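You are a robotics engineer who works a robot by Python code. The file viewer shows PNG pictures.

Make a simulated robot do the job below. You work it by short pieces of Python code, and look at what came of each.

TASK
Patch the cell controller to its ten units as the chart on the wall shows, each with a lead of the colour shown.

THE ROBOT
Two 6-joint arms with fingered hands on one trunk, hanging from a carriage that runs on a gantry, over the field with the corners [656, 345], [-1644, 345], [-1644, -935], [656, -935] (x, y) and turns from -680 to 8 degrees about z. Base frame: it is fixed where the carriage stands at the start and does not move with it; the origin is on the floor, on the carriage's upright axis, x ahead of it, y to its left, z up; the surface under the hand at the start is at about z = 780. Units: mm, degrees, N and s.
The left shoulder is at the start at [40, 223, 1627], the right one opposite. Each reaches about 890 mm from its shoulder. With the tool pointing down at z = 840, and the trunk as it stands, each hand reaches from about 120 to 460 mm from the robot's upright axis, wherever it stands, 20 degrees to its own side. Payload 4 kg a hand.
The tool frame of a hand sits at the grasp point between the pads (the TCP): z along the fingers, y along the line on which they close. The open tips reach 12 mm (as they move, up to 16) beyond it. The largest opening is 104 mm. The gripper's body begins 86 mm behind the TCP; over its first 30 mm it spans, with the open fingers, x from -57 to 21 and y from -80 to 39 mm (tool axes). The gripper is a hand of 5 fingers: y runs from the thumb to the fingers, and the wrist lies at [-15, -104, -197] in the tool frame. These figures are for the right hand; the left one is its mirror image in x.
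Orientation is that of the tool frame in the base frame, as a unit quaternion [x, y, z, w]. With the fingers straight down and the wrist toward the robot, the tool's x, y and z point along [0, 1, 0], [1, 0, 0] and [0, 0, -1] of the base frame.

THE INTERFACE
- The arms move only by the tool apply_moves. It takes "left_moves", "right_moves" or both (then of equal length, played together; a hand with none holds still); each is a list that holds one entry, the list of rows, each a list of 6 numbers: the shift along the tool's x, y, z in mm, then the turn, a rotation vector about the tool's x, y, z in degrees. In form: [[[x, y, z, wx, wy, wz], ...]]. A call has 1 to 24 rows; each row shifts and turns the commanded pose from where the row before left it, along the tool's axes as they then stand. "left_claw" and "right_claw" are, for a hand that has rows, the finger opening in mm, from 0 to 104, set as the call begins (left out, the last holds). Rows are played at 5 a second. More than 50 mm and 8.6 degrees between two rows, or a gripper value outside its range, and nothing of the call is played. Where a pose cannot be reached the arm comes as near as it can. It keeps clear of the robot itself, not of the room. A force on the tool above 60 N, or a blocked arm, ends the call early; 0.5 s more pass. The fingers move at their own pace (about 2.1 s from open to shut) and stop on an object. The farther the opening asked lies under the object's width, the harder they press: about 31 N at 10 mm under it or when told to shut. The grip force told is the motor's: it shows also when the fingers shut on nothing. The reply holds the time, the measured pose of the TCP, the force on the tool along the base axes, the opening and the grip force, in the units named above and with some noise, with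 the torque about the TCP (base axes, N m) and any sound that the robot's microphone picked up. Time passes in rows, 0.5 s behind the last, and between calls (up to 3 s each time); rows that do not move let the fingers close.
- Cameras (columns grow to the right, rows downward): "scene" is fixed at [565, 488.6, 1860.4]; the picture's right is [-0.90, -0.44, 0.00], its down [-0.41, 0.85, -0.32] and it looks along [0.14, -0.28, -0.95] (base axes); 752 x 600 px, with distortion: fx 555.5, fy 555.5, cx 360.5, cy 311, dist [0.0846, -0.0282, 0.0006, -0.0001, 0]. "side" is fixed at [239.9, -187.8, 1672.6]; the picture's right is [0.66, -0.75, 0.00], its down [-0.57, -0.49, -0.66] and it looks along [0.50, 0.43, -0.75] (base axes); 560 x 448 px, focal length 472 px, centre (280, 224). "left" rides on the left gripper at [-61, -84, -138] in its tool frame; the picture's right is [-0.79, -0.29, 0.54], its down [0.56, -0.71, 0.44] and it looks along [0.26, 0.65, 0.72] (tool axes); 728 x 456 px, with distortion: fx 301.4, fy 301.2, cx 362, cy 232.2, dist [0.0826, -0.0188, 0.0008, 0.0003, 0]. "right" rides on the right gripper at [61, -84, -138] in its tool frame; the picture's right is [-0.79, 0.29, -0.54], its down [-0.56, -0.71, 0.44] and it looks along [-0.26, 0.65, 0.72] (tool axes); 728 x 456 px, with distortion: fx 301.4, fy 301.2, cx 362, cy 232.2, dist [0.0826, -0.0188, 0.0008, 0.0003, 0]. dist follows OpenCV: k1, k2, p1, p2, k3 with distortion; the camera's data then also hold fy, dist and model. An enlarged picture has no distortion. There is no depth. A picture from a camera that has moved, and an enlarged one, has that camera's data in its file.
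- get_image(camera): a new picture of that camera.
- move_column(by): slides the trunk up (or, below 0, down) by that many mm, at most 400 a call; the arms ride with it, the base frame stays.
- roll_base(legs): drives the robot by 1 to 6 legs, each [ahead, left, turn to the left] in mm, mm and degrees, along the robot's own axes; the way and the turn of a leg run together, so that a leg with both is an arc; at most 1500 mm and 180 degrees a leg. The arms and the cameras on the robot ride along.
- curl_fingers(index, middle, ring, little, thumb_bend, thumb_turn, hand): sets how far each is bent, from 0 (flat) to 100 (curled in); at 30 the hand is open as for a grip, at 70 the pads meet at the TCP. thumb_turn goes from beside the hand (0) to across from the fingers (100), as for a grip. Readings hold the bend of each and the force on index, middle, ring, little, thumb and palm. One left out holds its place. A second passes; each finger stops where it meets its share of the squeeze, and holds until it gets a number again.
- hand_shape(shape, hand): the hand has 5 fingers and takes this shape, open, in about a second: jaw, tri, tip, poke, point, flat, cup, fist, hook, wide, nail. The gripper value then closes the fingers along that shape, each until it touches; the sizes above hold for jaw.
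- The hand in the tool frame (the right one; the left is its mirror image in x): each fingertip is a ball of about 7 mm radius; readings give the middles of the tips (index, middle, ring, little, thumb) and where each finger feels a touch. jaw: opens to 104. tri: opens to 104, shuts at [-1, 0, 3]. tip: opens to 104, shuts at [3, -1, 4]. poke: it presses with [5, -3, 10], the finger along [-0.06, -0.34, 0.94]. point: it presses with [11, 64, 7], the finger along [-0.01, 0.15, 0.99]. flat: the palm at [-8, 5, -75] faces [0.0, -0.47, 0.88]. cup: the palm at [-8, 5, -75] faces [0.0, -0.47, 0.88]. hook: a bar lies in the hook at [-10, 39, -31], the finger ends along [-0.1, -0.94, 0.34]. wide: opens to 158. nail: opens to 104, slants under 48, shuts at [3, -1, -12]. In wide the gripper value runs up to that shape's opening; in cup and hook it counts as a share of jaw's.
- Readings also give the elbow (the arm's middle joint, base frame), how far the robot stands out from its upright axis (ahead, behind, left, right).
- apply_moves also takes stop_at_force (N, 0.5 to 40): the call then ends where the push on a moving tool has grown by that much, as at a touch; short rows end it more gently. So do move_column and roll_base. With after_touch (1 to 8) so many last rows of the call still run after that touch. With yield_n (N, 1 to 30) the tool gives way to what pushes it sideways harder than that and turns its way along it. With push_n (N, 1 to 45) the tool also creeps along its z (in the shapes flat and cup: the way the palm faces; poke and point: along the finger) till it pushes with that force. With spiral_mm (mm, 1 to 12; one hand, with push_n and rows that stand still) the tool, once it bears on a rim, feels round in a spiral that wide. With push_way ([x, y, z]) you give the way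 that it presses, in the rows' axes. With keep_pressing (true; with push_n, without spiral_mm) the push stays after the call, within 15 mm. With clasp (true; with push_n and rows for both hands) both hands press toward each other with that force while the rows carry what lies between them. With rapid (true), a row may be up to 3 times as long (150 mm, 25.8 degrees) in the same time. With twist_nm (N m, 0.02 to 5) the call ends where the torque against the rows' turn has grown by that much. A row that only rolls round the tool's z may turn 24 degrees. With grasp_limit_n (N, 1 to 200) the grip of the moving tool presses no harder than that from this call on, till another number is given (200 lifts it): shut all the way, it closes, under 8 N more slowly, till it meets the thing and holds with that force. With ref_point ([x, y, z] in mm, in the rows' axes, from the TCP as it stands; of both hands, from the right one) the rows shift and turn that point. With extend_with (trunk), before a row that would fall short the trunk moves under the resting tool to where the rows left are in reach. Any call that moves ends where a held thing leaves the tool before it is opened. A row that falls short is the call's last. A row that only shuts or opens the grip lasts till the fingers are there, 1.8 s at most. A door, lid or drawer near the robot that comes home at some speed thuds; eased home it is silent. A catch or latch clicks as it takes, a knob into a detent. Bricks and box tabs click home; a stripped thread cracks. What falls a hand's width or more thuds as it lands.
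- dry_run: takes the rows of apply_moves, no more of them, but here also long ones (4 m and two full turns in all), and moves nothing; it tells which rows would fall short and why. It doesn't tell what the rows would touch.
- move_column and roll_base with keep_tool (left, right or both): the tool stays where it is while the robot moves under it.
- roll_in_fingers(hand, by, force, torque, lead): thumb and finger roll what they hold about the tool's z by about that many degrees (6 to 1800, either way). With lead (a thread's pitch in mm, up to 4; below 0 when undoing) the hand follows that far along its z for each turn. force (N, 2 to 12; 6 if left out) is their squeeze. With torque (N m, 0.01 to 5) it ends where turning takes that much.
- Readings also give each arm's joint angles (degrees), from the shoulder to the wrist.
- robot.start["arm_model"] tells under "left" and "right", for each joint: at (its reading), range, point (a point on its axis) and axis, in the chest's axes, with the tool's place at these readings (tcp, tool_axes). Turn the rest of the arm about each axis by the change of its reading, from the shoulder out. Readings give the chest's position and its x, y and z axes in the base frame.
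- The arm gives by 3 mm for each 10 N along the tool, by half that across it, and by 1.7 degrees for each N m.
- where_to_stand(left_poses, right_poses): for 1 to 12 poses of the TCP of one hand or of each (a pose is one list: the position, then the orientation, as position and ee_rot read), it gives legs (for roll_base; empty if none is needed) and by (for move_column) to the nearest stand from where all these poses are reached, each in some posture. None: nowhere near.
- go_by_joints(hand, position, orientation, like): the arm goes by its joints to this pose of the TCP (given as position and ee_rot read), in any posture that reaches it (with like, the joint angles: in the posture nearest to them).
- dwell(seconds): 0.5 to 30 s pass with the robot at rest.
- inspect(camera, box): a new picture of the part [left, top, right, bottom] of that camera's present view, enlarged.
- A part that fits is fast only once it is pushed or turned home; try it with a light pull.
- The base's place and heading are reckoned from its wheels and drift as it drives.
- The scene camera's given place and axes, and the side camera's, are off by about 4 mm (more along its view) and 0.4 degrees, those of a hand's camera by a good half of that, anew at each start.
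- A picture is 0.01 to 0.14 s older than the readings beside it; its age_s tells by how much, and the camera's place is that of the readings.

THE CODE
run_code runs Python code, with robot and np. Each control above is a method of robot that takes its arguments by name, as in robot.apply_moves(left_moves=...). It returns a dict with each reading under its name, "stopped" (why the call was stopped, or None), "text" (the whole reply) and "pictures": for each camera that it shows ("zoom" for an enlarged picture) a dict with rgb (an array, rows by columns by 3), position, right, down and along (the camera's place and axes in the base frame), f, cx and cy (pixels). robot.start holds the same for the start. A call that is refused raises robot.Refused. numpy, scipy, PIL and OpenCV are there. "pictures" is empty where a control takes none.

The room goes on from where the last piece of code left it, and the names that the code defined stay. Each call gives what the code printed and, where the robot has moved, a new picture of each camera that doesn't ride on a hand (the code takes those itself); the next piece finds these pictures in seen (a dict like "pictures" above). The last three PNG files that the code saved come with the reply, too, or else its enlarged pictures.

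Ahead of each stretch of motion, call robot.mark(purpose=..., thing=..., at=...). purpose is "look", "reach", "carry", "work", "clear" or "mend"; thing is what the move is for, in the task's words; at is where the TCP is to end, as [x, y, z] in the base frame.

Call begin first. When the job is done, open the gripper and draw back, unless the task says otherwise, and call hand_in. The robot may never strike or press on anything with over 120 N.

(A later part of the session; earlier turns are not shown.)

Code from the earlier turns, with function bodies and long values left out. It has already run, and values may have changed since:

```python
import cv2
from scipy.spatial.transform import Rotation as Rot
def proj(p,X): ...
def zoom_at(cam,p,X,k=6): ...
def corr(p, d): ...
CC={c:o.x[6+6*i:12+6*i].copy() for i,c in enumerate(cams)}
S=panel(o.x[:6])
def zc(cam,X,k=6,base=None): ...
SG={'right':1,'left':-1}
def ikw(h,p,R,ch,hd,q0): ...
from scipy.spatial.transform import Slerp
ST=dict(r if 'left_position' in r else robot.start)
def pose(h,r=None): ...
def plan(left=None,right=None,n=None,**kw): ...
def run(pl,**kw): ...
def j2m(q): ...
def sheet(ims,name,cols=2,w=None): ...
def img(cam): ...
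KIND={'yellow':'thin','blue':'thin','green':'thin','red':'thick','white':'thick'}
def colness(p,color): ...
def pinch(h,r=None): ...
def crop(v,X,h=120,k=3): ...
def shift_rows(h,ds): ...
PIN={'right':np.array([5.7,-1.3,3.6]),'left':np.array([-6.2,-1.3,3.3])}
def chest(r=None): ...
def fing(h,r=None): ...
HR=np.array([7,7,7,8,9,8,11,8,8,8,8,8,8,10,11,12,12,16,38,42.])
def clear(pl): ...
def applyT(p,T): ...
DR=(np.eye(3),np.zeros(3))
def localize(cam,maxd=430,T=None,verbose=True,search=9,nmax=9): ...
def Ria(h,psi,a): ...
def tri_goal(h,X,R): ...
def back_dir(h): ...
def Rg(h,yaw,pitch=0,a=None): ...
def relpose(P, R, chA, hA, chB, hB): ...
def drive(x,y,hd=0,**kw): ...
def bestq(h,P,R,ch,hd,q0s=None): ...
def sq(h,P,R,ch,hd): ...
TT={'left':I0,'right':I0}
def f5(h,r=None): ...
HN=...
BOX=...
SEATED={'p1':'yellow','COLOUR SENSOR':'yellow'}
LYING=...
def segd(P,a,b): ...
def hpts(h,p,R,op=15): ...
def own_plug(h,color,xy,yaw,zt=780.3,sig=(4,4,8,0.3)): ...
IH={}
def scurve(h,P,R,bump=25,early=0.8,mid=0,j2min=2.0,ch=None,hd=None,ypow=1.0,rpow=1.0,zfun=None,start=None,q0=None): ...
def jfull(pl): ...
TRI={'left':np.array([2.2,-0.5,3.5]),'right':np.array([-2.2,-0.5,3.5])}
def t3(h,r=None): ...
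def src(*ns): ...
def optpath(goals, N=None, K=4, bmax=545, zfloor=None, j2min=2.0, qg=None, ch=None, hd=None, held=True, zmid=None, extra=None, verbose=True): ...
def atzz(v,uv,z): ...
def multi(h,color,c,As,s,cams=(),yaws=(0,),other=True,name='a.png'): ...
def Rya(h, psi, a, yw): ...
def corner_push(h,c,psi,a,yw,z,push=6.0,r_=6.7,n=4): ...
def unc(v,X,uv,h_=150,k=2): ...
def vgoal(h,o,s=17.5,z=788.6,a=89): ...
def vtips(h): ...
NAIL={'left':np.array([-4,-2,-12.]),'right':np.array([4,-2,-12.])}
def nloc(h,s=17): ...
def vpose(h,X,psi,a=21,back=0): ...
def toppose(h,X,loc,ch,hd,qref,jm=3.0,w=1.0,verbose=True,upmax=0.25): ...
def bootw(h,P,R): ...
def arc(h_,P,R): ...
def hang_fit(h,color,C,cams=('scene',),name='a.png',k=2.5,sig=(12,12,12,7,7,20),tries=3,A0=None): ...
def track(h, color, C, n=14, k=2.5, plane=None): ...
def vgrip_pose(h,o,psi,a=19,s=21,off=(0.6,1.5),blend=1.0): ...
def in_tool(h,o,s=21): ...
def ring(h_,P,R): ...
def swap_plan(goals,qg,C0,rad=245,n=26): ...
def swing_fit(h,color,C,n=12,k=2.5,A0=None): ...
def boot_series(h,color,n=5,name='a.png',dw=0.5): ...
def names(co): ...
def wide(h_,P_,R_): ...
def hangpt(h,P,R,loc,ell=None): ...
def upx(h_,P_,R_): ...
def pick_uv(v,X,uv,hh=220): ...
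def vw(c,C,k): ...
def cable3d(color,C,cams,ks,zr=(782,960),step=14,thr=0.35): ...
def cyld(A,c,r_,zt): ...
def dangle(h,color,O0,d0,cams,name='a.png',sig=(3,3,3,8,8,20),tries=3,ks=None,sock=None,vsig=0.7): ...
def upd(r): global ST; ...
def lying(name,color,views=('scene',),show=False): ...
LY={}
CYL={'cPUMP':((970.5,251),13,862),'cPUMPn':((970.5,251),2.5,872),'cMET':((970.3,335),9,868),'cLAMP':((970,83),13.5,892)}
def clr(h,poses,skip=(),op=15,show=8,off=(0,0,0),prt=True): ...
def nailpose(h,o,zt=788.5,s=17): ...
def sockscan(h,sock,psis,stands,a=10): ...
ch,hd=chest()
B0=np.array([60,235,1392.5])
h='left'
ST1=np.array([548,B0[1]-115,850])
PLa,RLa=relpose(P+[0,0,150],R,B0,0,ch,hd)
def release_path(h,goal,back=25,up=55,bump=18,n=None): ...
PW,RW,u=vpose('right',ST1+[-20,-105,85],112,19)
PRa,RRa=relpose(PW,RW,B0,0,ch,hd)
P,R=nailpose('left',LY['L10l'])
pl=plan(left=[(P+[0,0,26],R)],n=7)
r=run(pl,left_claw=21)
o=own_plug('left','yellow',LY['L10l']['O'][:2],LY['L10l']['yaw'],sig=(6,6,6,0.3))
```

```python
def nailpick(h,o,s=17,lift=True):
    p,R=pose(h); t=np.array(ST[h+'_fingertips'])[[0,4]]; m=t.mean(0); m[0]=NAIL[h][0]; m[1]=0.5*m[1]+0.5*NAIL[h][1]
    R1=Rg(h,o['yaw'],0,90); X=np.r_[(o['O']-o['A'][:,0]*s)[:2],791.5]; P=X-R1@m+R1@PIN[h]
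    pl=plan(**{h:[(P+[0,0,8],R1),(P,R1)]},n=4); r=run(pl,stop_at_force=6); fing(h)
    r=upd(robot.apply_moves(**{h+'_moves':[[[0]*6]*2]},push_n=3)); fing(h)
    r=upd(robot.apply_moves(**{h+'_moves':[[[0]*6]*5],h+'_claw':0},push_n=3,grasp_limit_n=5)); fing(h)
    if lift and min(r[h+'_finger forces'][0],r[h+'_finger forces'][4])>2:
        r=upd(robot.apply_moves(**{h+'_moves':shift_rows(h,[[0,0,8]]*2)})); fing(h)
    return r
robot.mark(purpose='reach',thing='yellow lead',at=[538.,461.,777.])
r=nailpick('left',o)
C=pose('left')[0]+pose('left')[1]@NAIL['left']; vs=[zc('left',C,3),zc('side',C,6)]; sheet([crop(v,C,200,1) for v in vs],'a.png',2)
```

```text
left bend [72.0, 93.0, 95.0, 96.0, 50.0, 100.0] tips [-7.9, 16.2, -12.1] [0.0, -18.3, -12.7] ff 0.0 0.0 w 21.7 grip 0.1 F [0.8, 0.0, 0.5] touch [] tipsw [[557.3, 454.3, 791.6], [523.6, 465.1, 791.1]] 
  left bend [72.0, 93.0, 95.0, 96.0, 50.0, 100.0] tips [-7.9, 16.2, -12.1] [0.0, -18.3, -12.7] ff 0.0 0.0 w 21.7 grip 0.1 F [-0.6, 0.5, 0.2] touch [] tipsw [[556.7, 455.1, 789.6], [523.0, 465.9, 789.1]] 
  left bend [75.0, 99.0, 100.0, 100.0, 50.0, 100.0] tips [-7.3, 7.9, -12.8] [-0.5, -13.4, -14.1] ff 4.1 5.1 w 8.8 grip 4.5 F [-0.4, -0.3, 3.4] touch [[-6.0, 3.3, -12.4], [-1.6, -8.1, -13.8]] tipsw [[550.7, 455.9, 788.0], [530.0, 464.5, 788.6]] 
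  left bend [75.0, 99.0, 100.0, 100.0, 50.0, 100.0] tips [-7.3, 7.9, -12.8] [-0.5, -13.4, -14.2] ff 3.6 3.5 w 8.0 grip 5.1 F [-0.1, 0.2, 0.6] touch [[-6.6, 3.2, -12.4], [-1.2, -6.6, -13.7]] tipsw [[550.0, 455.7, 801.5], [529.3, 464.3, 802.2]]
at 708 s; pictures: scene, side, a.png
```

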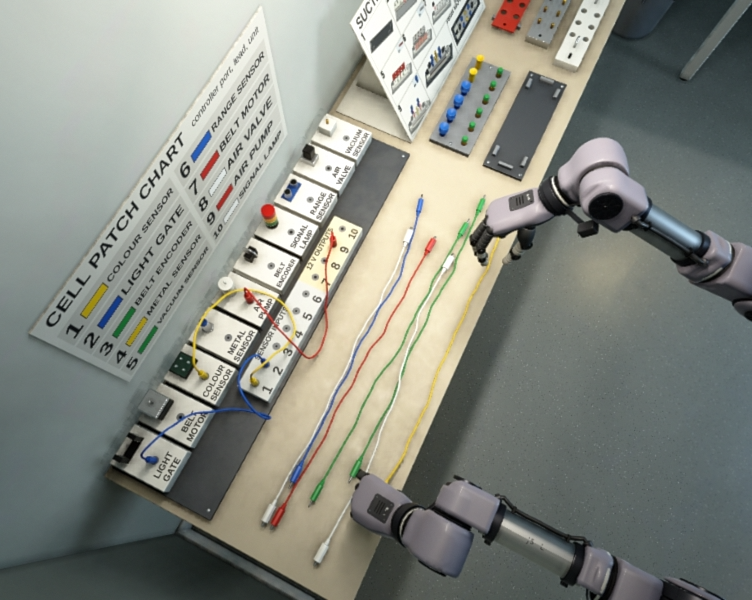

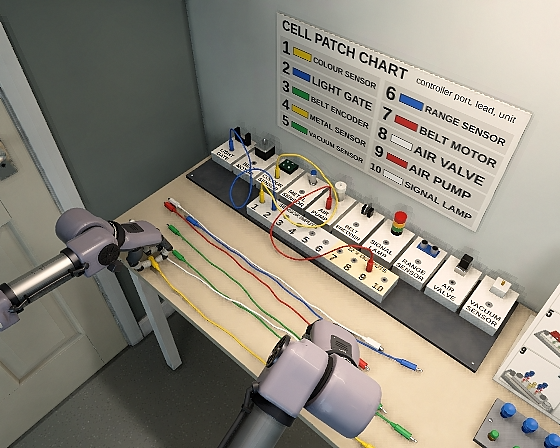

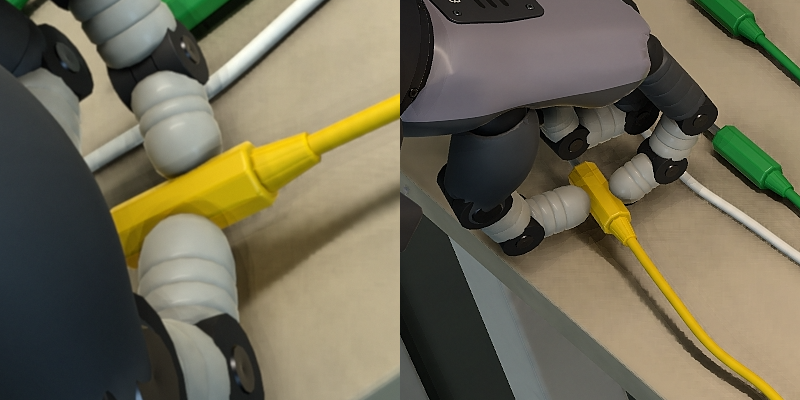

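```python
def lift_plan(h,PT,RT,qT,slow=95,ns=9,N=None):
    pl=optpath({h:(PT-[0,0,slow],RT)},qg={h:qT},held=False,zmid={h:pinch(h)[2]},N=N)
    ps=pl[h]; p1=ps[-1][0]; w=np.r_[np.linspace(1.5,0.55,ns)]; zs=np.cumsum(w)/w.sum()*slow
    return {h:ps+[(p1+[0,0,z],RT) for z in zs]}
ch,hd=chest(); h='left'; IH[h]=dict(loc=nloc(h),T=TT[h])
PT,RT,qT=toppose('left',[548,120,1440],nloc('left'),ch,hd,[56,-18,0,83,74,-78,-27])
pl=lift_plan(h,PT,RT,qT); jfull(pl); pl2=dict(pl); pl2['right']=[pose('right')]*len(pl[h]); clear(pl2)
FBy=np.array([534,-124,786.]); Bs=np.array([p+R@(IH[h]['loc'][0]-IH[h]['loc'][1][:,0]*40) for p,R in pl[h]]); print(Bs.round(0)[::2].tolist(),np.linalg.norm(Bs-FBy,axis=1).round(0).tolist())
sheet([img('right')],'a.png',1)
```

```text
top left [ 56. -18.  81.  94. -86. -38.] j2 3.0 pinch [ 582.   95. 1425.] hang [ 548.  120. 1440.] pin dir [ 0.96 -0.28 -0.07] index side [-0.96  0.28  0.07] z [-0.29 -0.88 -0.37] wrist [ 650.  254. 1417.] cost 0.0
  left 27 rows; end q [ 56. -18.  81.  94. -86. -38.] j2 margin 3.0 err 0.0 min|q6| 48 max joint step 7 row max 39 mm 7.3 deg
  left lowest 793 lowest over panel 9999 max x 706 y 82..528
  right lowest 931 lowest over panel 9999 max x 583 y -141..34
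  hands apart 227; pinch distance max 498
[[539.0, 426.0, 817.0], [540.0, 386.0, 882.0], [541.0, 348.0, 947.0], [543.0, 311.0, 1011.0], [545.0, 274.0, 1075.0], [548.0, 237.0, 1138.0], [553.0, 200.0, 1200.0], [559.0, 163.0, 1261.0], [565.0, 124.0, 1322.0], [566.0, 115.0, 1352.0], [566.0, 115.0, 1379.0], [566.0, 115.0, 1402.0], [566.0, 115.0, 1419.0], [566.0, 115.0, 1432.0]] [551.0, 534.0, 519.0, 508.0, 499.0, 493.0, 490.0, 490.0, 492.0, 497.0, 504.0, 514.0, 525.0, 540.0, 555.0, 572.0, 591.0, 601.0, 615.0, 628.0, 640.0, 651.0, 661.0, 670.0, 677.0, 684.0, 689.0]
at 708 s; pictures: a.png
```

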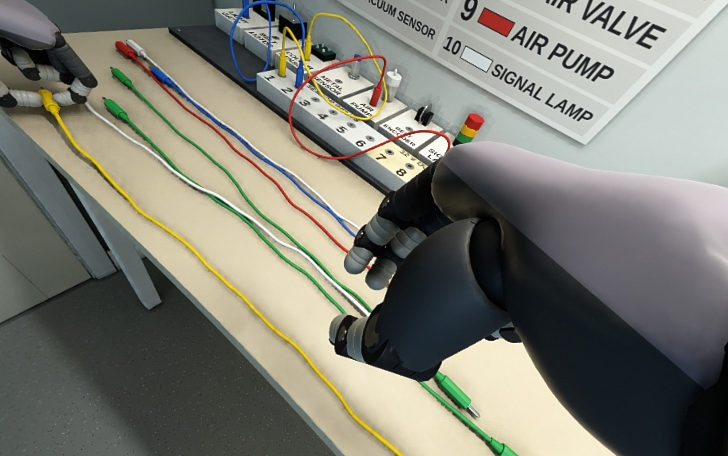

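```python
PW=pinch('right')+[-105,20,-20]; RW=pose('right')[1]; print(sq('right',PW,RW,ch,hd))
pr=plan(right=[(PW,RW)],n=9)['right']; pl['right']=pr+[pr[-1]]*(len(pl['left'])-len(pr)); jfull(pl); clear(pl)
robot.mark(purpose='carry',thing='lift the yellow lead so that its other plug hangs',at=[float(v) for v in pl['left'][-1][0]])
r=run({k:v[:18] for k,v in pl.items()}); r=run({'left':pl['left'][18:]}); fing('left')
TT['right']=DR
sheet([img('right'),zc('side',np.array([560,110,1400.]),2) or img('side')],'a.png',2)
```

```text
[-17  11 125  36 -73  -9] e0 j22
  left 27 rows; end q [ 56. -18.  81.  94. -86. -38.] j2 margin 3.0 err 0.0 min|q6| 48 max joint step 7 row max 39 mm 7.3 deg
  right 27 rows; end q [-17.  11. 125.  36. -73.  -9.] j2 margin 21.7 err 0.0 min|q6| 73 max joint step 2 row max 14 mm 0.0 deg
  left lowest 793 lowest over panel 9999 max x 706 y 82..528
  right lowest 911 lowest over panel 9999 max x 576 y -140..54
  hands apart 250; pinch distance max 537
  left bend [75.0, 99.0, 100.0, 100.0, 50.0, 100.0] tips [-6.1, 6.9, -11.2] [-1.1, -13.2, -13.1] ff 4.2 4.8 w 5.0 grip 4.8 F [1.0, -0.7, -0.4] touch [[-2.8, 2.6, -8.0], [-4.1, -8.4, -8.4]] tipsw [[585.0, 104.5, 1438.8], [591.2, 112.5, 1420.6]]
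at 714 s; pictures: scene, side, a.png
```

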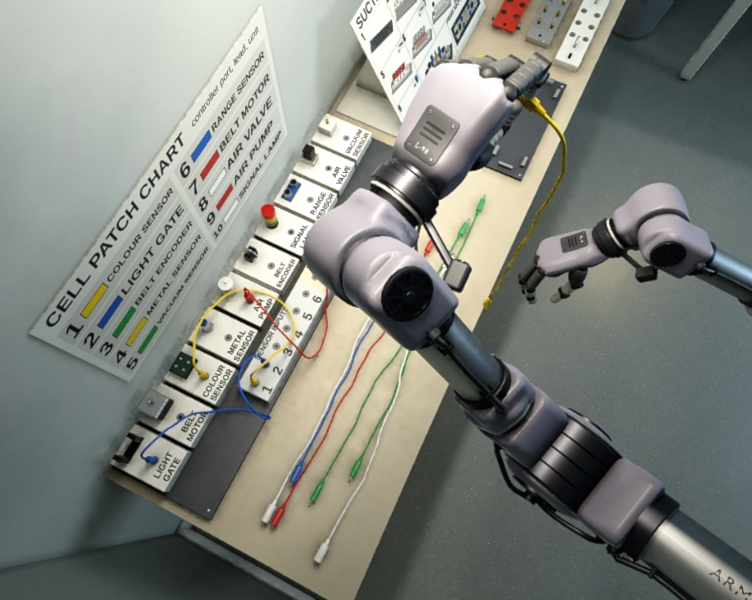

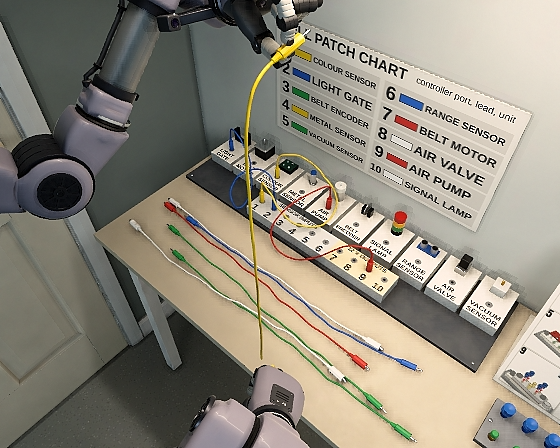

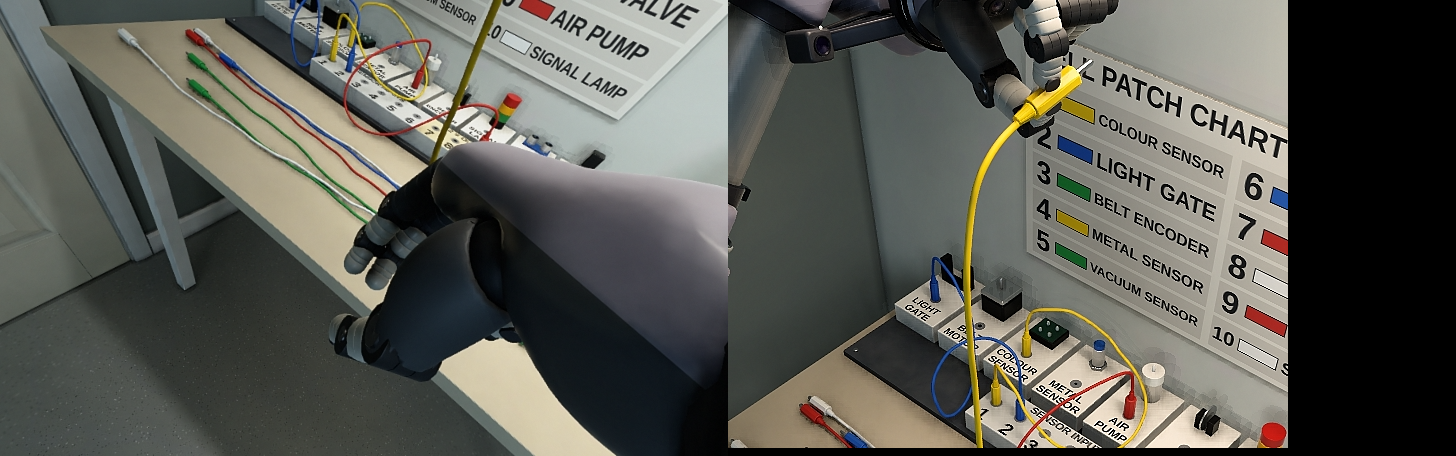

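```python
p,R=pose('left'); C=p+R@NAIL['left']; v1=zc('side',C,6); v2=zc('left',C,3); v3=zc('scene',C,6)
sheet([crop(v1,C,200,1),crop(v2,C,200,1),crop(v3,C,200,1)],'a.png',3)
def track2(cam,color,C,n=10,k=4):
    b=vw(cam,C,1); out=[]; ts=[]; vs=[]
    for i in range(n):
        z=zoom_at(cam,b,C,k); z=corr(z,CC[cam]); z=applyT(z,TT[cam]) if cam in SG else z; vs.append(z)
        m=(colness(z,color)>0.5).astype(np.uint8); r_=max(1,int(z['f']*3.6/np.linalg.norm(C-z['position']))); m=cv2.morphologyEx(m,cv2.MORPH_OPEN,cv2.getStructuringElement(cv2.MORPH_ELLIPSE,(2*r_+1,2*r_+1)))
        nl,lab,st,cen=cv2.connectedComponentsWithStats(m)
        if nl<2: continue
        c0=proj(z,C); j=1+np.argmin([np.linalg.norm(cen[j]-c0) for j in range(1,nl)]); out.append(atzz(z,cen[j],C[2]))
    return np.array(out),vs
X,vs=track2('scene','yellow',np.array([550,110,855.]),n=12); print(X.round(0)[:,:2].tolist())
sheet([crop(vs[i],np.array([550,110,855.]),200,1) for i in (0,4,8,11)],'b.png',4)
```

```text
[[531.0, 90.0], [526.0, 64.0], [519.0, 48.0], [512.0, 43.0], [507.0, 52.0], [505.0, 72.0], [505.0, 89.0], [507.0, 116.0]]
at 719 s; pictures: a.png, b.png
```

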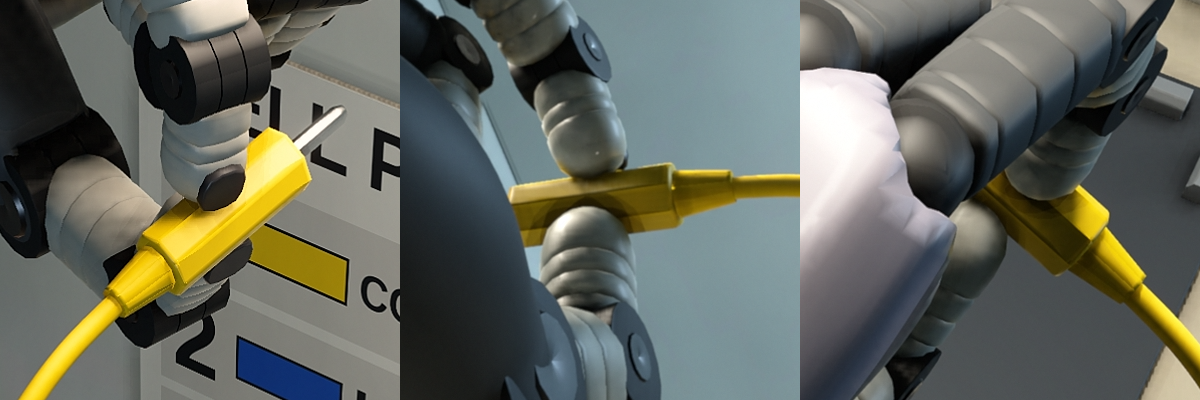

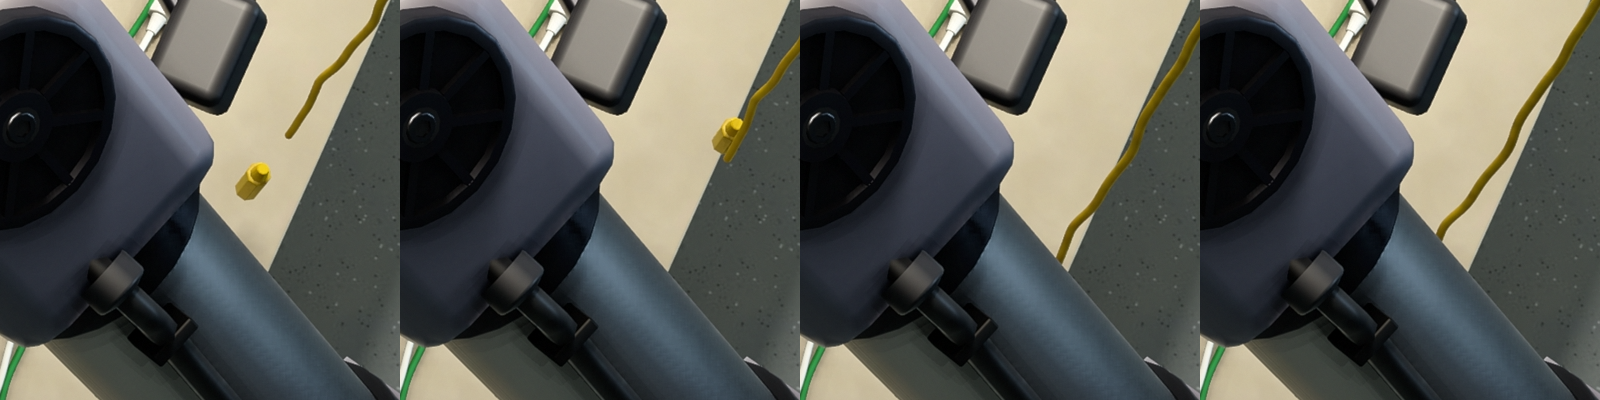

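```python
robot.mark(purpose='carry',thing='still the hanging yellow plug on the table',at=[float(v) for v in pose('left')[0]+[35,-5,-60]])
pl=plan(left=[(pinch('left')+[28,-4,-20],pose('left')[1]),(pinch('left')+[35,-5,-60],pose('left')[1])],n=8); jfull(pl); r=run(pl); r=upd(robot.dwell(seconds=1.5)); fing('left')
X,vs=track2('scene','yellow',np.array([555,110,805.]),n=5); print(X.round(0)[:,:2].tolist())
sheet([crop(vs[i],np.array([555,110,805.]),200,1) for i in (0,4)]+[img('right'),],'a.png',3,w=500)
```

```text
left 8 rows; end q [ 58. -16.  67.  96. -87. -50.] j2 margin 3.2 err 0.0 min|q6| 86 max joint step 4 row max 12 mm 0.0 deg
  left bend [75.0, 99.0, 100.0, 100.0, 50.0, 100.0] tips [-6.1, 6.9, -11.2] [-0.4, -12.7, -12.1] ff 4.9 5.4 w 3.9 grip 4.7 F [-0.1, 0.0, -0.5] touch [[-3.1, 2.6, -7.2], [-2.7, -8.0, -8.5]] tipsw [[618.7, 100.3, 1379.2], [625.1, 106.9, 1361.0]] 
[[565.0, 89.0], [565.0, 90.0], [565.0, 90.0], [565.0, 90.0], [566.0, 90.0]]
at 723 s; pictures: scene, side, a.png
```

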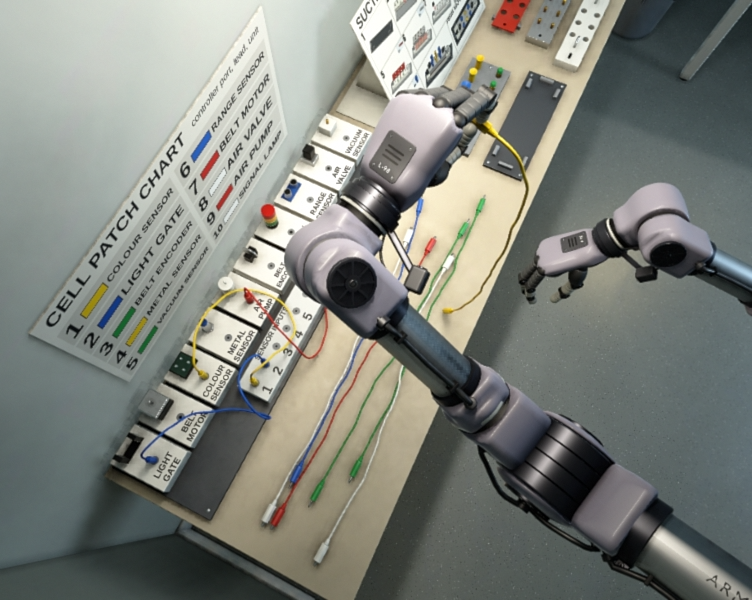

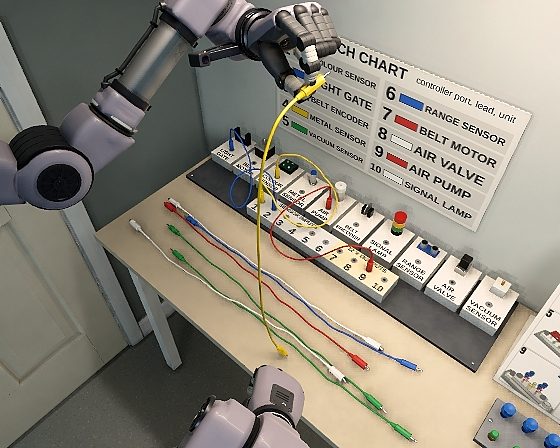

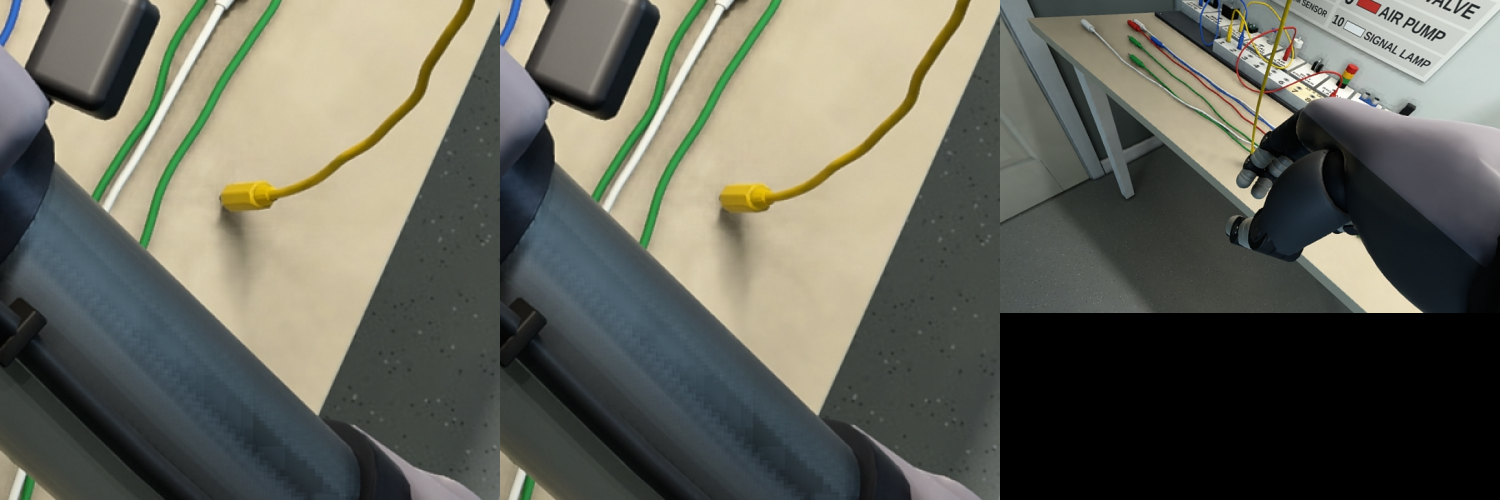

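```python
p,R=pose('left'); C=p+R@NAIL['left']; v1=zc('side',C,6); v2=zc('left',C,3); v3=zc('scene',C,6)
sheet([crop(v1,C,200,1),crop(v2,C,200,1),crop(v3,C,200,1)],'b.png',3)
o=dangle(None,'yellow',[573,88,792],[0.42,-0.1,-0.9],('scene','side'),sig=(5,5,2,10,10,20),tries=4,vsig=1.5)
print(o['tip'])
Y,vs_=cable3d('yellow',np.array([555,105,950.]),('side','scene'),(2,2.5),zr=(800,1200),step=30); print(Y[np.argsort(Y[:,2])].round(0).astype(int)[:,:3].tolist())
```

```text
yellow front [570.3  88.7 792.7] dir [ 0.31 -0.18 -0.93] tilt 21.1 sd [0.2 0.5 1.4 0.6 0.6] [(27, 36), (35, 42)] shift [-0.3 -1.1] 
[574.64  86.08 779.64]
[[562, 94, 820], [538, 96, 903], [560, 137, 932], [541, 111, 933], [571, 149, 958], [532, 110, 1083], [533, 111, 1119], [531, 109, 1157], [533, 108, 1188]]
at 723 s; pictures: b.png, a.png
```

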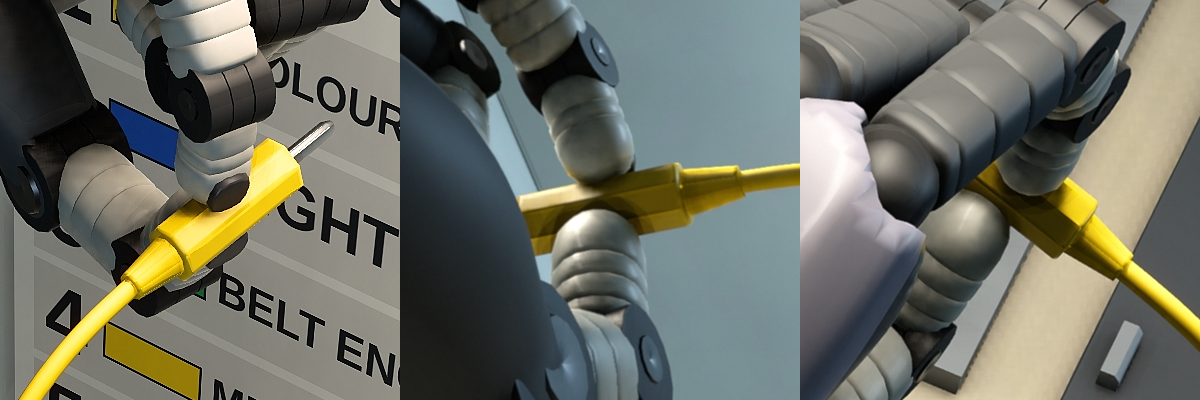

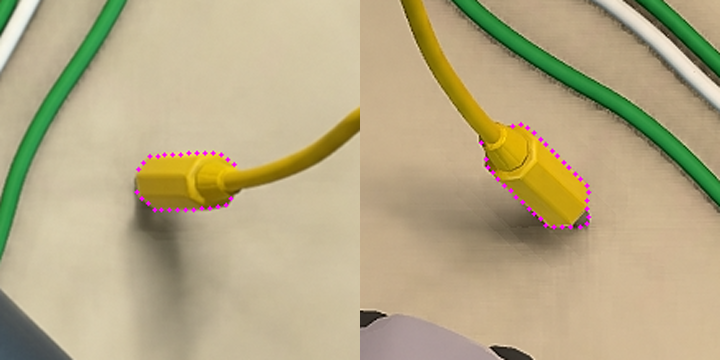

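```python
h='right'; TT[h]=localize(h,T=DR,maxd=620,search=12) or DR
oY=o; P,R,u=vgrip_pose(h,oY,135,a=19,s=22,off=(0.6,1.5)); print(P.round(0),u.round(2),sq(h,P,R,ch,hd))
Ppre=P-u*26+[0,0,4]
pl=plan(right=[(np.array([520,22,885.]),Slerp([0,1],Rot.from_matrix([pose(h)[1],R]))(0.6).as_matrix()),(Ppre-u*22+[0,0,16],R),(Ppre,R)],n=10); jfull(pl); clr(h,pl[h],op=19,show=20)
cab=np.array([[570,89,793],[558,96,830],[538,96,903],[533,108,1000],[532,110,1083],[533,110,1200]],float)
def cabclear(h,ps,cab,op=19):
    A=np.array([hpts(h,p,R,op) for p,R in ps])[:,1:]; D=np.min([segd(A,a,b) for a,b in zip(cab[:-1],cab[1:])],axis=0)-HR[1:]-2; i,j=np.unravel_index(D.argmin(),D.shape); print('   cable clearance %.0f %s @%d'%(D[i,j],HN[j+1],i))
cabclear(h,pl[h],cab); cabclear(h,[(P-R@PIN[h],R)],cab)
robot.mark(purpose='reach',thing='hanging yellow plug',at=[float(v) for v in P-R@PIN[h]])
r=run(pl); fing('left')
o=dangle(h,'yellow',oY['O'],oY['A'][:,0],('right','scene','side'),sig=(3,3,1.5,4,4,20),tries=2,vsig=1.5,ks={'right':3.5})
```

```text
right 13 marks, residual med 0.07 max 0.14 panel-odom at pinch [ 0.83  1.8  -0.29] rot [ 0.07  0.03 -0.  ]
[556.  94. 813.] [-0.66  0.66 -0.35] [  6  -5  85  29 -62 -55] e0 j7
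  right 10 rows; end q [  9.  -2.  85.  31. -64. -54.] j2 margin 9.0 err 0.0 min|q6| 64 max joint step 6 row max 30 mm 4.5 deg
   right clear: >20
   cable clearance 18 itip @9
   cable clearance 7 mDIP @0
  left bend [75.0, 99.0, 100.0, 100.0, 50.0, 100.0] tips [-6.8, 8.2, -10.7] [-0.2, -12.1, -14.0] ff 4.6 4.8 w 4.1 grip 5.0 F [0.6, 0.2, -0.4] touch [[-4.2, 2.6, -8.0], [-4.0, -7.8, -6.9]] tipsw [[617.7, 99.5, 1380.2], [625.8, 108.3, 1362.2]] 
yellow front [572.1  89.9 795.7] dir [ 0.29 -0.2  -0.94] tilt 20.8 sd [0.5 0.3 0.8 0.4 0.5] [(68, 98), (24, 35), (0, 45)] shift [1.3 0.7 0.  0. ] 
   in tool: at tips level [24.5  3.2] s 33.6 a 19 yaw -3
at 726 s; pictures: scene, side, a.png
```

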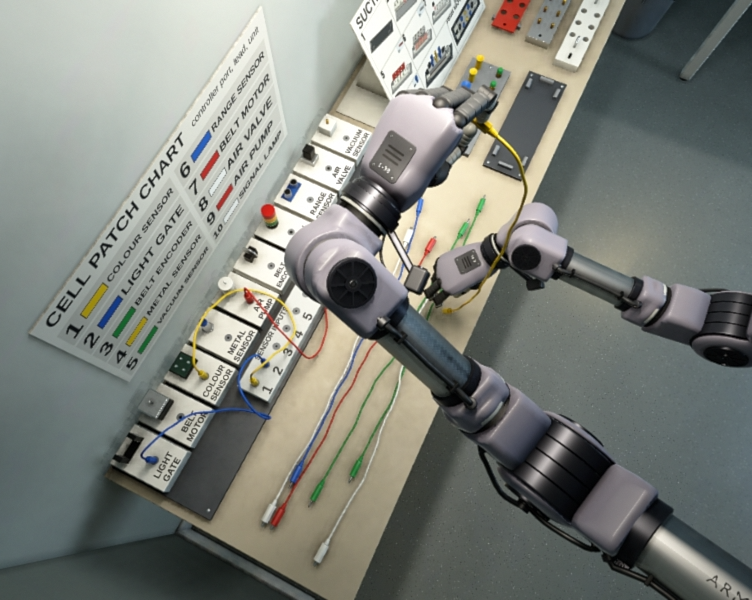

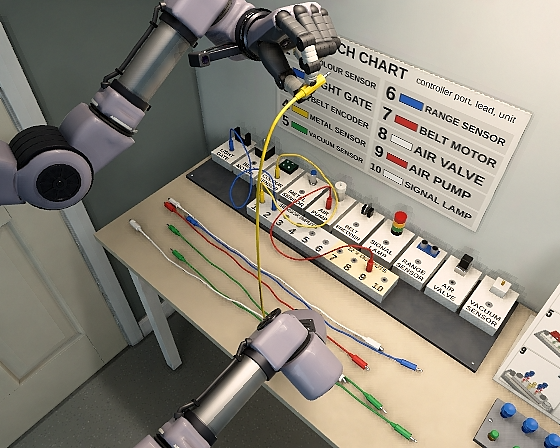

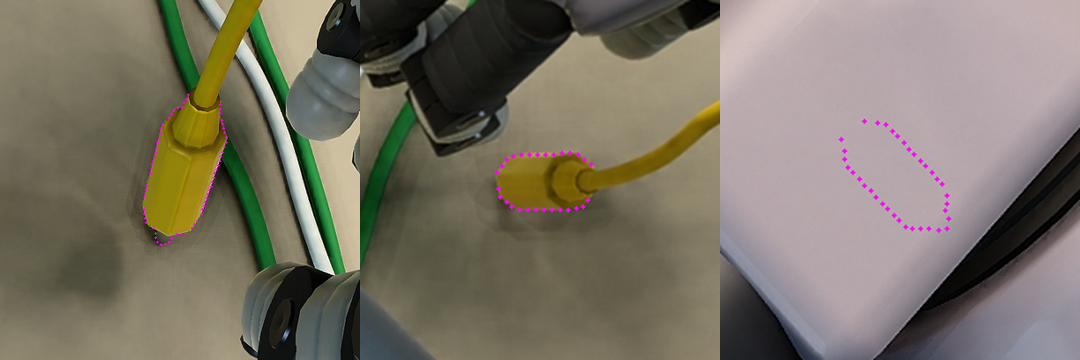

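```python
ray=o['O']-o['views'][0]['position']; ray/=np.linalg.norm(ray); o['O']=o['O']+ray*(793.8-o['O'][2])/ray[2]; print(o['O'])
P,R,u=vgrip_pose(h,o,135,a=17,s=22.5,off=(0.6,1.5)); pl=plan(right=[(P,R)],n=5); jfull(pl)
robot.mark(purpose='reach',thing='hanging yellow plug',at=[float(v) for v in P-R@PIN[h]])
r=run(pl,right_claw=19); f5(h)
o=dangle(h,'yellow',o['O'],o['A'][:,0],('right','scene'),sig=(2,2,0.7,4,4,20),tries=2,vsig=1.5,ks={'right':3.5})
```

```text
[573.33  90.35 793.8 ]
  right 5 rows; end q [  7.  -7.  85.  24. -61. -55.] j2 margin 4.8 err 0.0 min|q6| 61 max joint step 1 row max 6 mm 0.6 deg
  right t 726.9 w 19.3 ff [0.0, 0.1, 0.1, 0.0, 0.0, 0.1] F [0.2, -0.8, -0.6] grip pt [565.1  89.1 813.6] []
yellow front [572.2  91.4 794.1] dir [ 0.32 -0.2  -0.92] tilt 22.6 sd [0.6 0.2 0.6 0.6 0.5] [(62, 94), (5, 34)] shift [ 0.7 -0.7] 
   in tool: at tips level [1.3 2.6] s 20.9 a 19 yaw -1
at 727 s; pictures: scene, side, a.png
```

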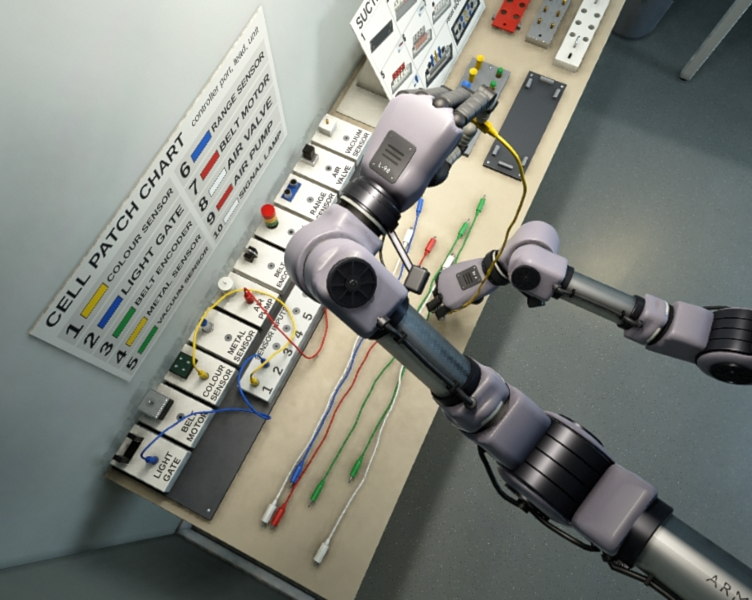

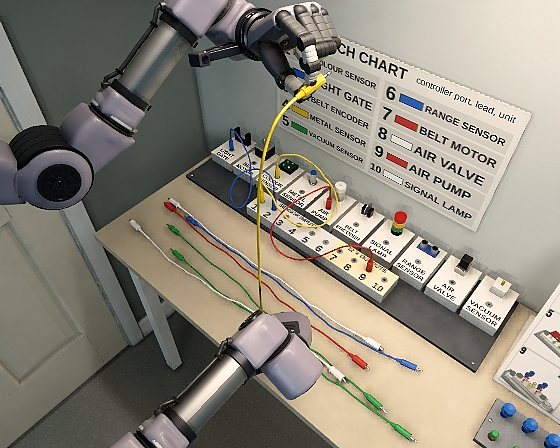

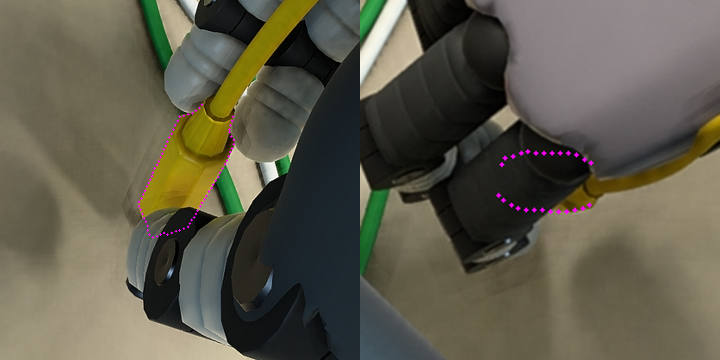

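```python
GR={'thin':(68.4,69.2,68.8),'thick':(67.6,68.4,68.0)}
def tri_close(h,color,add=0):
    a,b,c=GR[KIND[color]]; r=upd(robot.curl_fingers(hand=h,index=a+add,middle=b+add,thumb_bend=c+add,thumb_turn=100)); f5(h); t3(h); return r
r=upd(robot.apply_moves(right_moves=[[[1.2,0.7,-0.8,0,0,0]]*2]))
r=tri_close(h,'yellow'); fing('left')
o=multi(h,'yellow',(-1,1.3,3.5),(8,17),22.5,cams=('scene',),yaws=(-3,3),other=False)
```

```text
right t 729.4 w 7.4 ff [4.3, 0.0, 0.0, 0.1, 4.3, 0.1] F [0.1, 1.0, -0.4] grip pt [565.3  92.9 815.2] []
   tips [[5.9, 11.3, 4.6], [-10.8, 8.5, 4.8], [0.6, -11.0, 3.3]] touch [[5.9, 6.3, 4.3], None, [0.1, -5.0, 2.7]] tq [-0.01, 0.01, -0.01]
  left bend [75.0, 99.0, 100.0, 100.0, 50.0, 100.0] tips [-6.6, 6.7, -11.2] [0.1, -13.0, -13.2] ff 4.6 4.8 w 4.2 grip 5.3 F [0.9, -0.5, 0.1] touch [[-2.7, 3.7, -6.7], [-3.3, -8.0, -7.5]] tipsw [[618.2, 100.5, 1379.1], [625.9, 107.9, 1361.1]] 
right x [ 1.74  0.76 -1.32 -8.49 -5.38  8.56  0.06  0.4  -0.14] sd [0.84 0.58 0.1  1.99 0.29 1.08 0.62 0.52 0.77] [(40, 91), (6, 42)] 
   tip [580.95  91.05 780.09] dir [ 0.42 -0.19 -0.89] tilt 27.3 in tool: O [-8.32  2.52 26.54] d [-0.38  0.07  0.92]
   a=22 yaw 4 tips behind front [25.1 18.7 25.7] tips off axis [  4.8 -10.6  -0.6]
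at 730 s; pictures: scene, side, a.png
```

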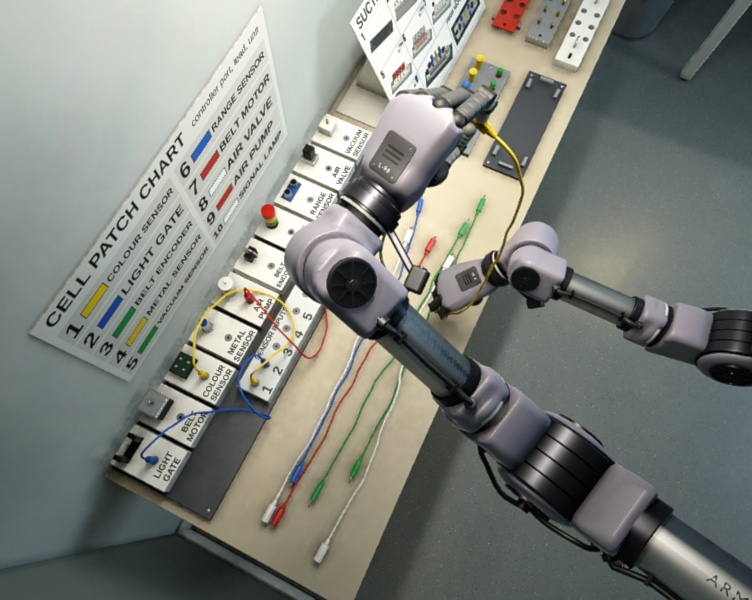

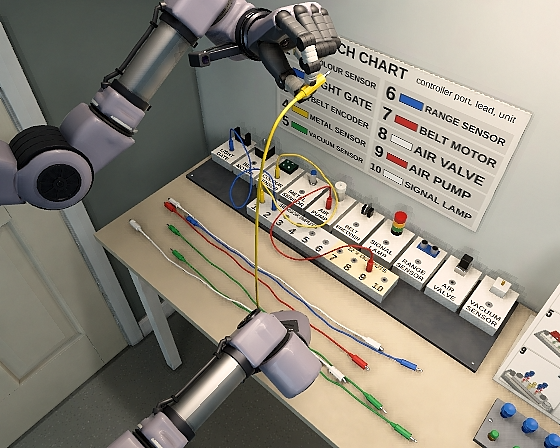

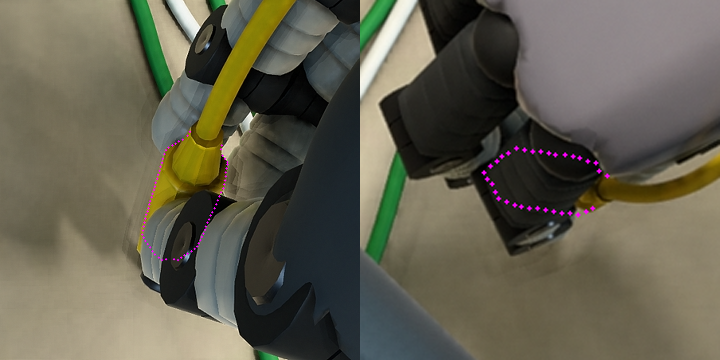

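```python
robot.mark(purpose='mend',thing='centre the yellow plug between three fingers',at=[float(v) for v in pose(h)[0]])
r=upd(robot.curl_fingers(hand=h,index=64.5,middle=66,thumb_bend=65)); t3(h)
r=upd(robot.apply_moves(right_moves=[[[1.9,0,0.3,0,1.3,0]]*3])); f5(h); fing('left')
o=multi(h,'yellow',(-1,1.3,3.5),(17,25),22.5,cams=('scene',),yaws=(-3,3),other=False); c,t,d=in_tool(h,o)
def grid_view(h,k=4,z=3.5):
    p,R=pose(h); Cc=p+R@np.array([TRI[h][0],1,3.5]); v=zc(h,Cc,k); im=v['rgb'].copy()
    for dx in (-8,-4,0,4,8):
        for dy in (-4,0,4):
            u=proj(v,p+R@np.array([TRI[h][0]+dx,1+dy,z])); cv2.circle(im,(int(round(u[0])),int(round(u[1]))),3 if dx==0 and dy==0 else 1,(255,0,255),-1)
    v=dict(v); v['rgb']=im; return crop(v,Cc,180,1)
sheet(o['ov']+[grid_view(h)],'a.png',3)
```

```text
tips [[7.1, 14.0, 3.6], [-9.9, 11.4, 4.0], [0.4, -16.1, 3.0]] touch [None, None, None] tq [-0.02, -0.04, -0.01]
  right t 731.3 w 15.4 ff [0.0, 0.1, 0.0, 0.0, 0.0, 0.0] F [0.4, 0.4, -0.7] grip pt [561.8  97.  814.5] []
  left bend [75.0, 99.0, 100.0, 100.0, 50.0, 100.0] tips [-6.2, 6.9, -12.3] [0.1, -13.0, -13.2] ff 4.6 4.8 w 4.0 grip 5.2 F [-0.6, 0.3, -0.6] touch [[-2.7, 2.2, -6.9], [-2.3, -8.5, -7.9]] tipsw [[619.1, 101.1, 1379.7], [626.1, 107.7, 1361.2]] 
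right x [ 3.16 -0.98  4.27 -3.38  1.46  2.97 -0.03  0.15 -0.05] sd [1.36 0.58 0.11 2.36 0.62 2.23 0.62 0.67 0.78] [(26, 89), (4, 39)] 
   tip [580.42  91.14 780.04] dir [ 0.39 -0.15 -0.91] tilt 25.0 in tool: O [-15.3    1.79  25.11] d [-0.4   0.07  0.92]
   a=23 yaw 4 tips behind front [27.6 20.8 27.5] tips off axis [11.8 -3.5  4.9]
   in tool: at tips level [-5.8  0.2] s 23.7 a 23 yaw 4
at 732 s; pictures: scene, side, a.png
```

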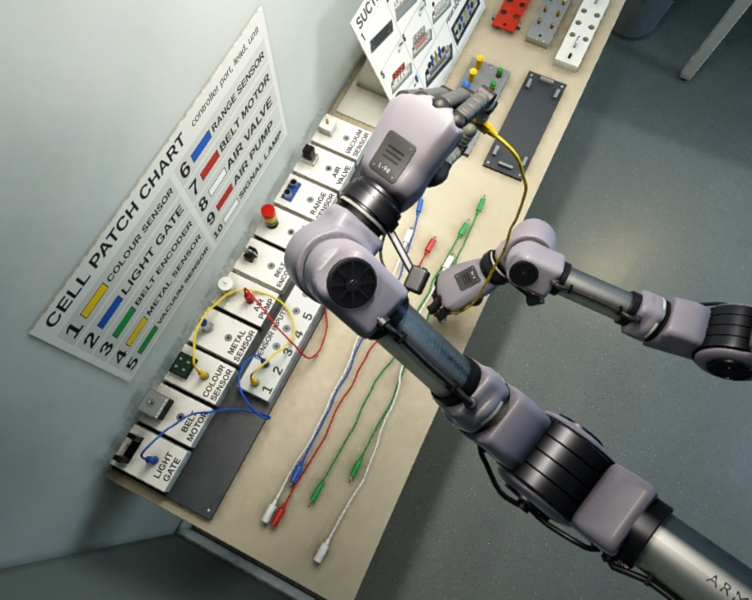

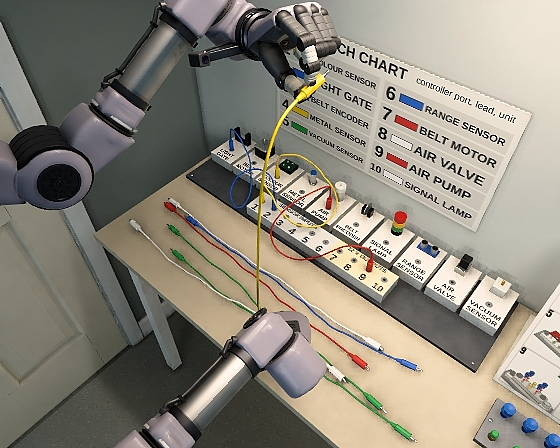

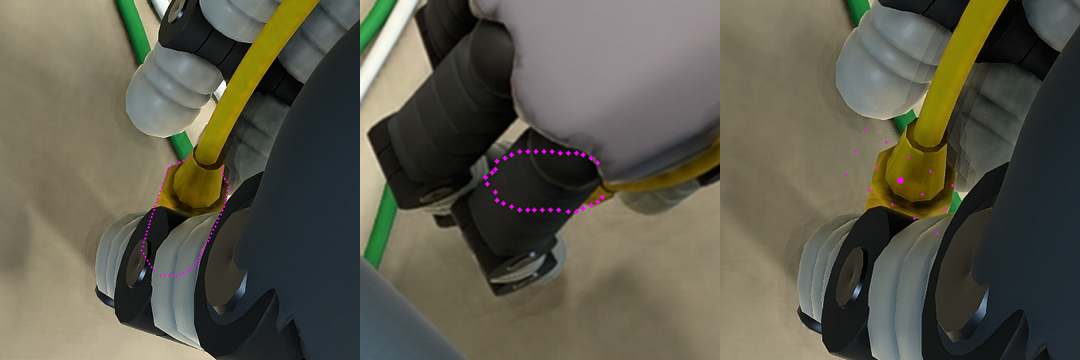

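```python
r=upd(robot.apply_moves(right_moves=[[[-1.2,-0.3,0.3,0,0,0]]*2]))
r=tri_close(h,'yellow'); fing('left')
o=multi(h,'yellow',(-2,1.3,3.5),(14,22),23,cams=('scene',),yaws=(-3,3),other=False); c,t,d=in_tool(h,o); sheet(o['ov']+[grid_view(h)],'a.png',3)
```

```text
right t 734.1 w 6.6 ff [0.5, 3.6, 0.0, 0.0, 3.9, 0.0] F [-0.3, -0.4, -0.1] grip pt [562.7  95.7 813.9] []
   tips [[6.4, 10.5, 3.9], [-9.4, 8.5, 2.7], [-0.4, -9.9, 2.3]] touch [[2.5, 4.7, 2.6], [-5.7, 5.4, 3.9], [0.0, -4.1, 3.7]] tq [-0.04, 0.02, 0.04]
  left bend [75.0, 99.0, 100.0, 100.0, 50.0, 100.0] tips [-6.2, 6.9, -12.3] [0.1, -13.0, -13.2] ff 4.4 4.5 w 4.0 grip 4.6 F [-0.1, -0.6, -1.0] touch [[-3.4, 1.4, -7.4], [-1.7, -8.4, -10.0]] tipsw [[618.9, 101.3, 1379.6], [625.9, 107.9, 1361.1]] 
right x [-3.77 -1.11  2.85  4.46 -8.89  1.26 -0.38  0.17 -0.06] sd [0.76 0.78 0.17 2.08 0.44 3.27 0.58 0.54 0.77] [(31, 109), (5, 34)] 
   tip [574.92  88.68 783.49] dir [ 0.3  -0.24 -0.92] tilt 22.4 in tool: O [-11.91  -1.03  20.5 ] d [-0.39 -0.06  0.92]
   a=23 yaw -4 tips behind front [23.1 17.9 20.7] tips off axis [10.4 -4.6  3.5]
   in tool: at tips level [-4.3 -0. ] s 18.5 a 23 yaw -4
at 734 s; pictures: scene, side, a.png
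```

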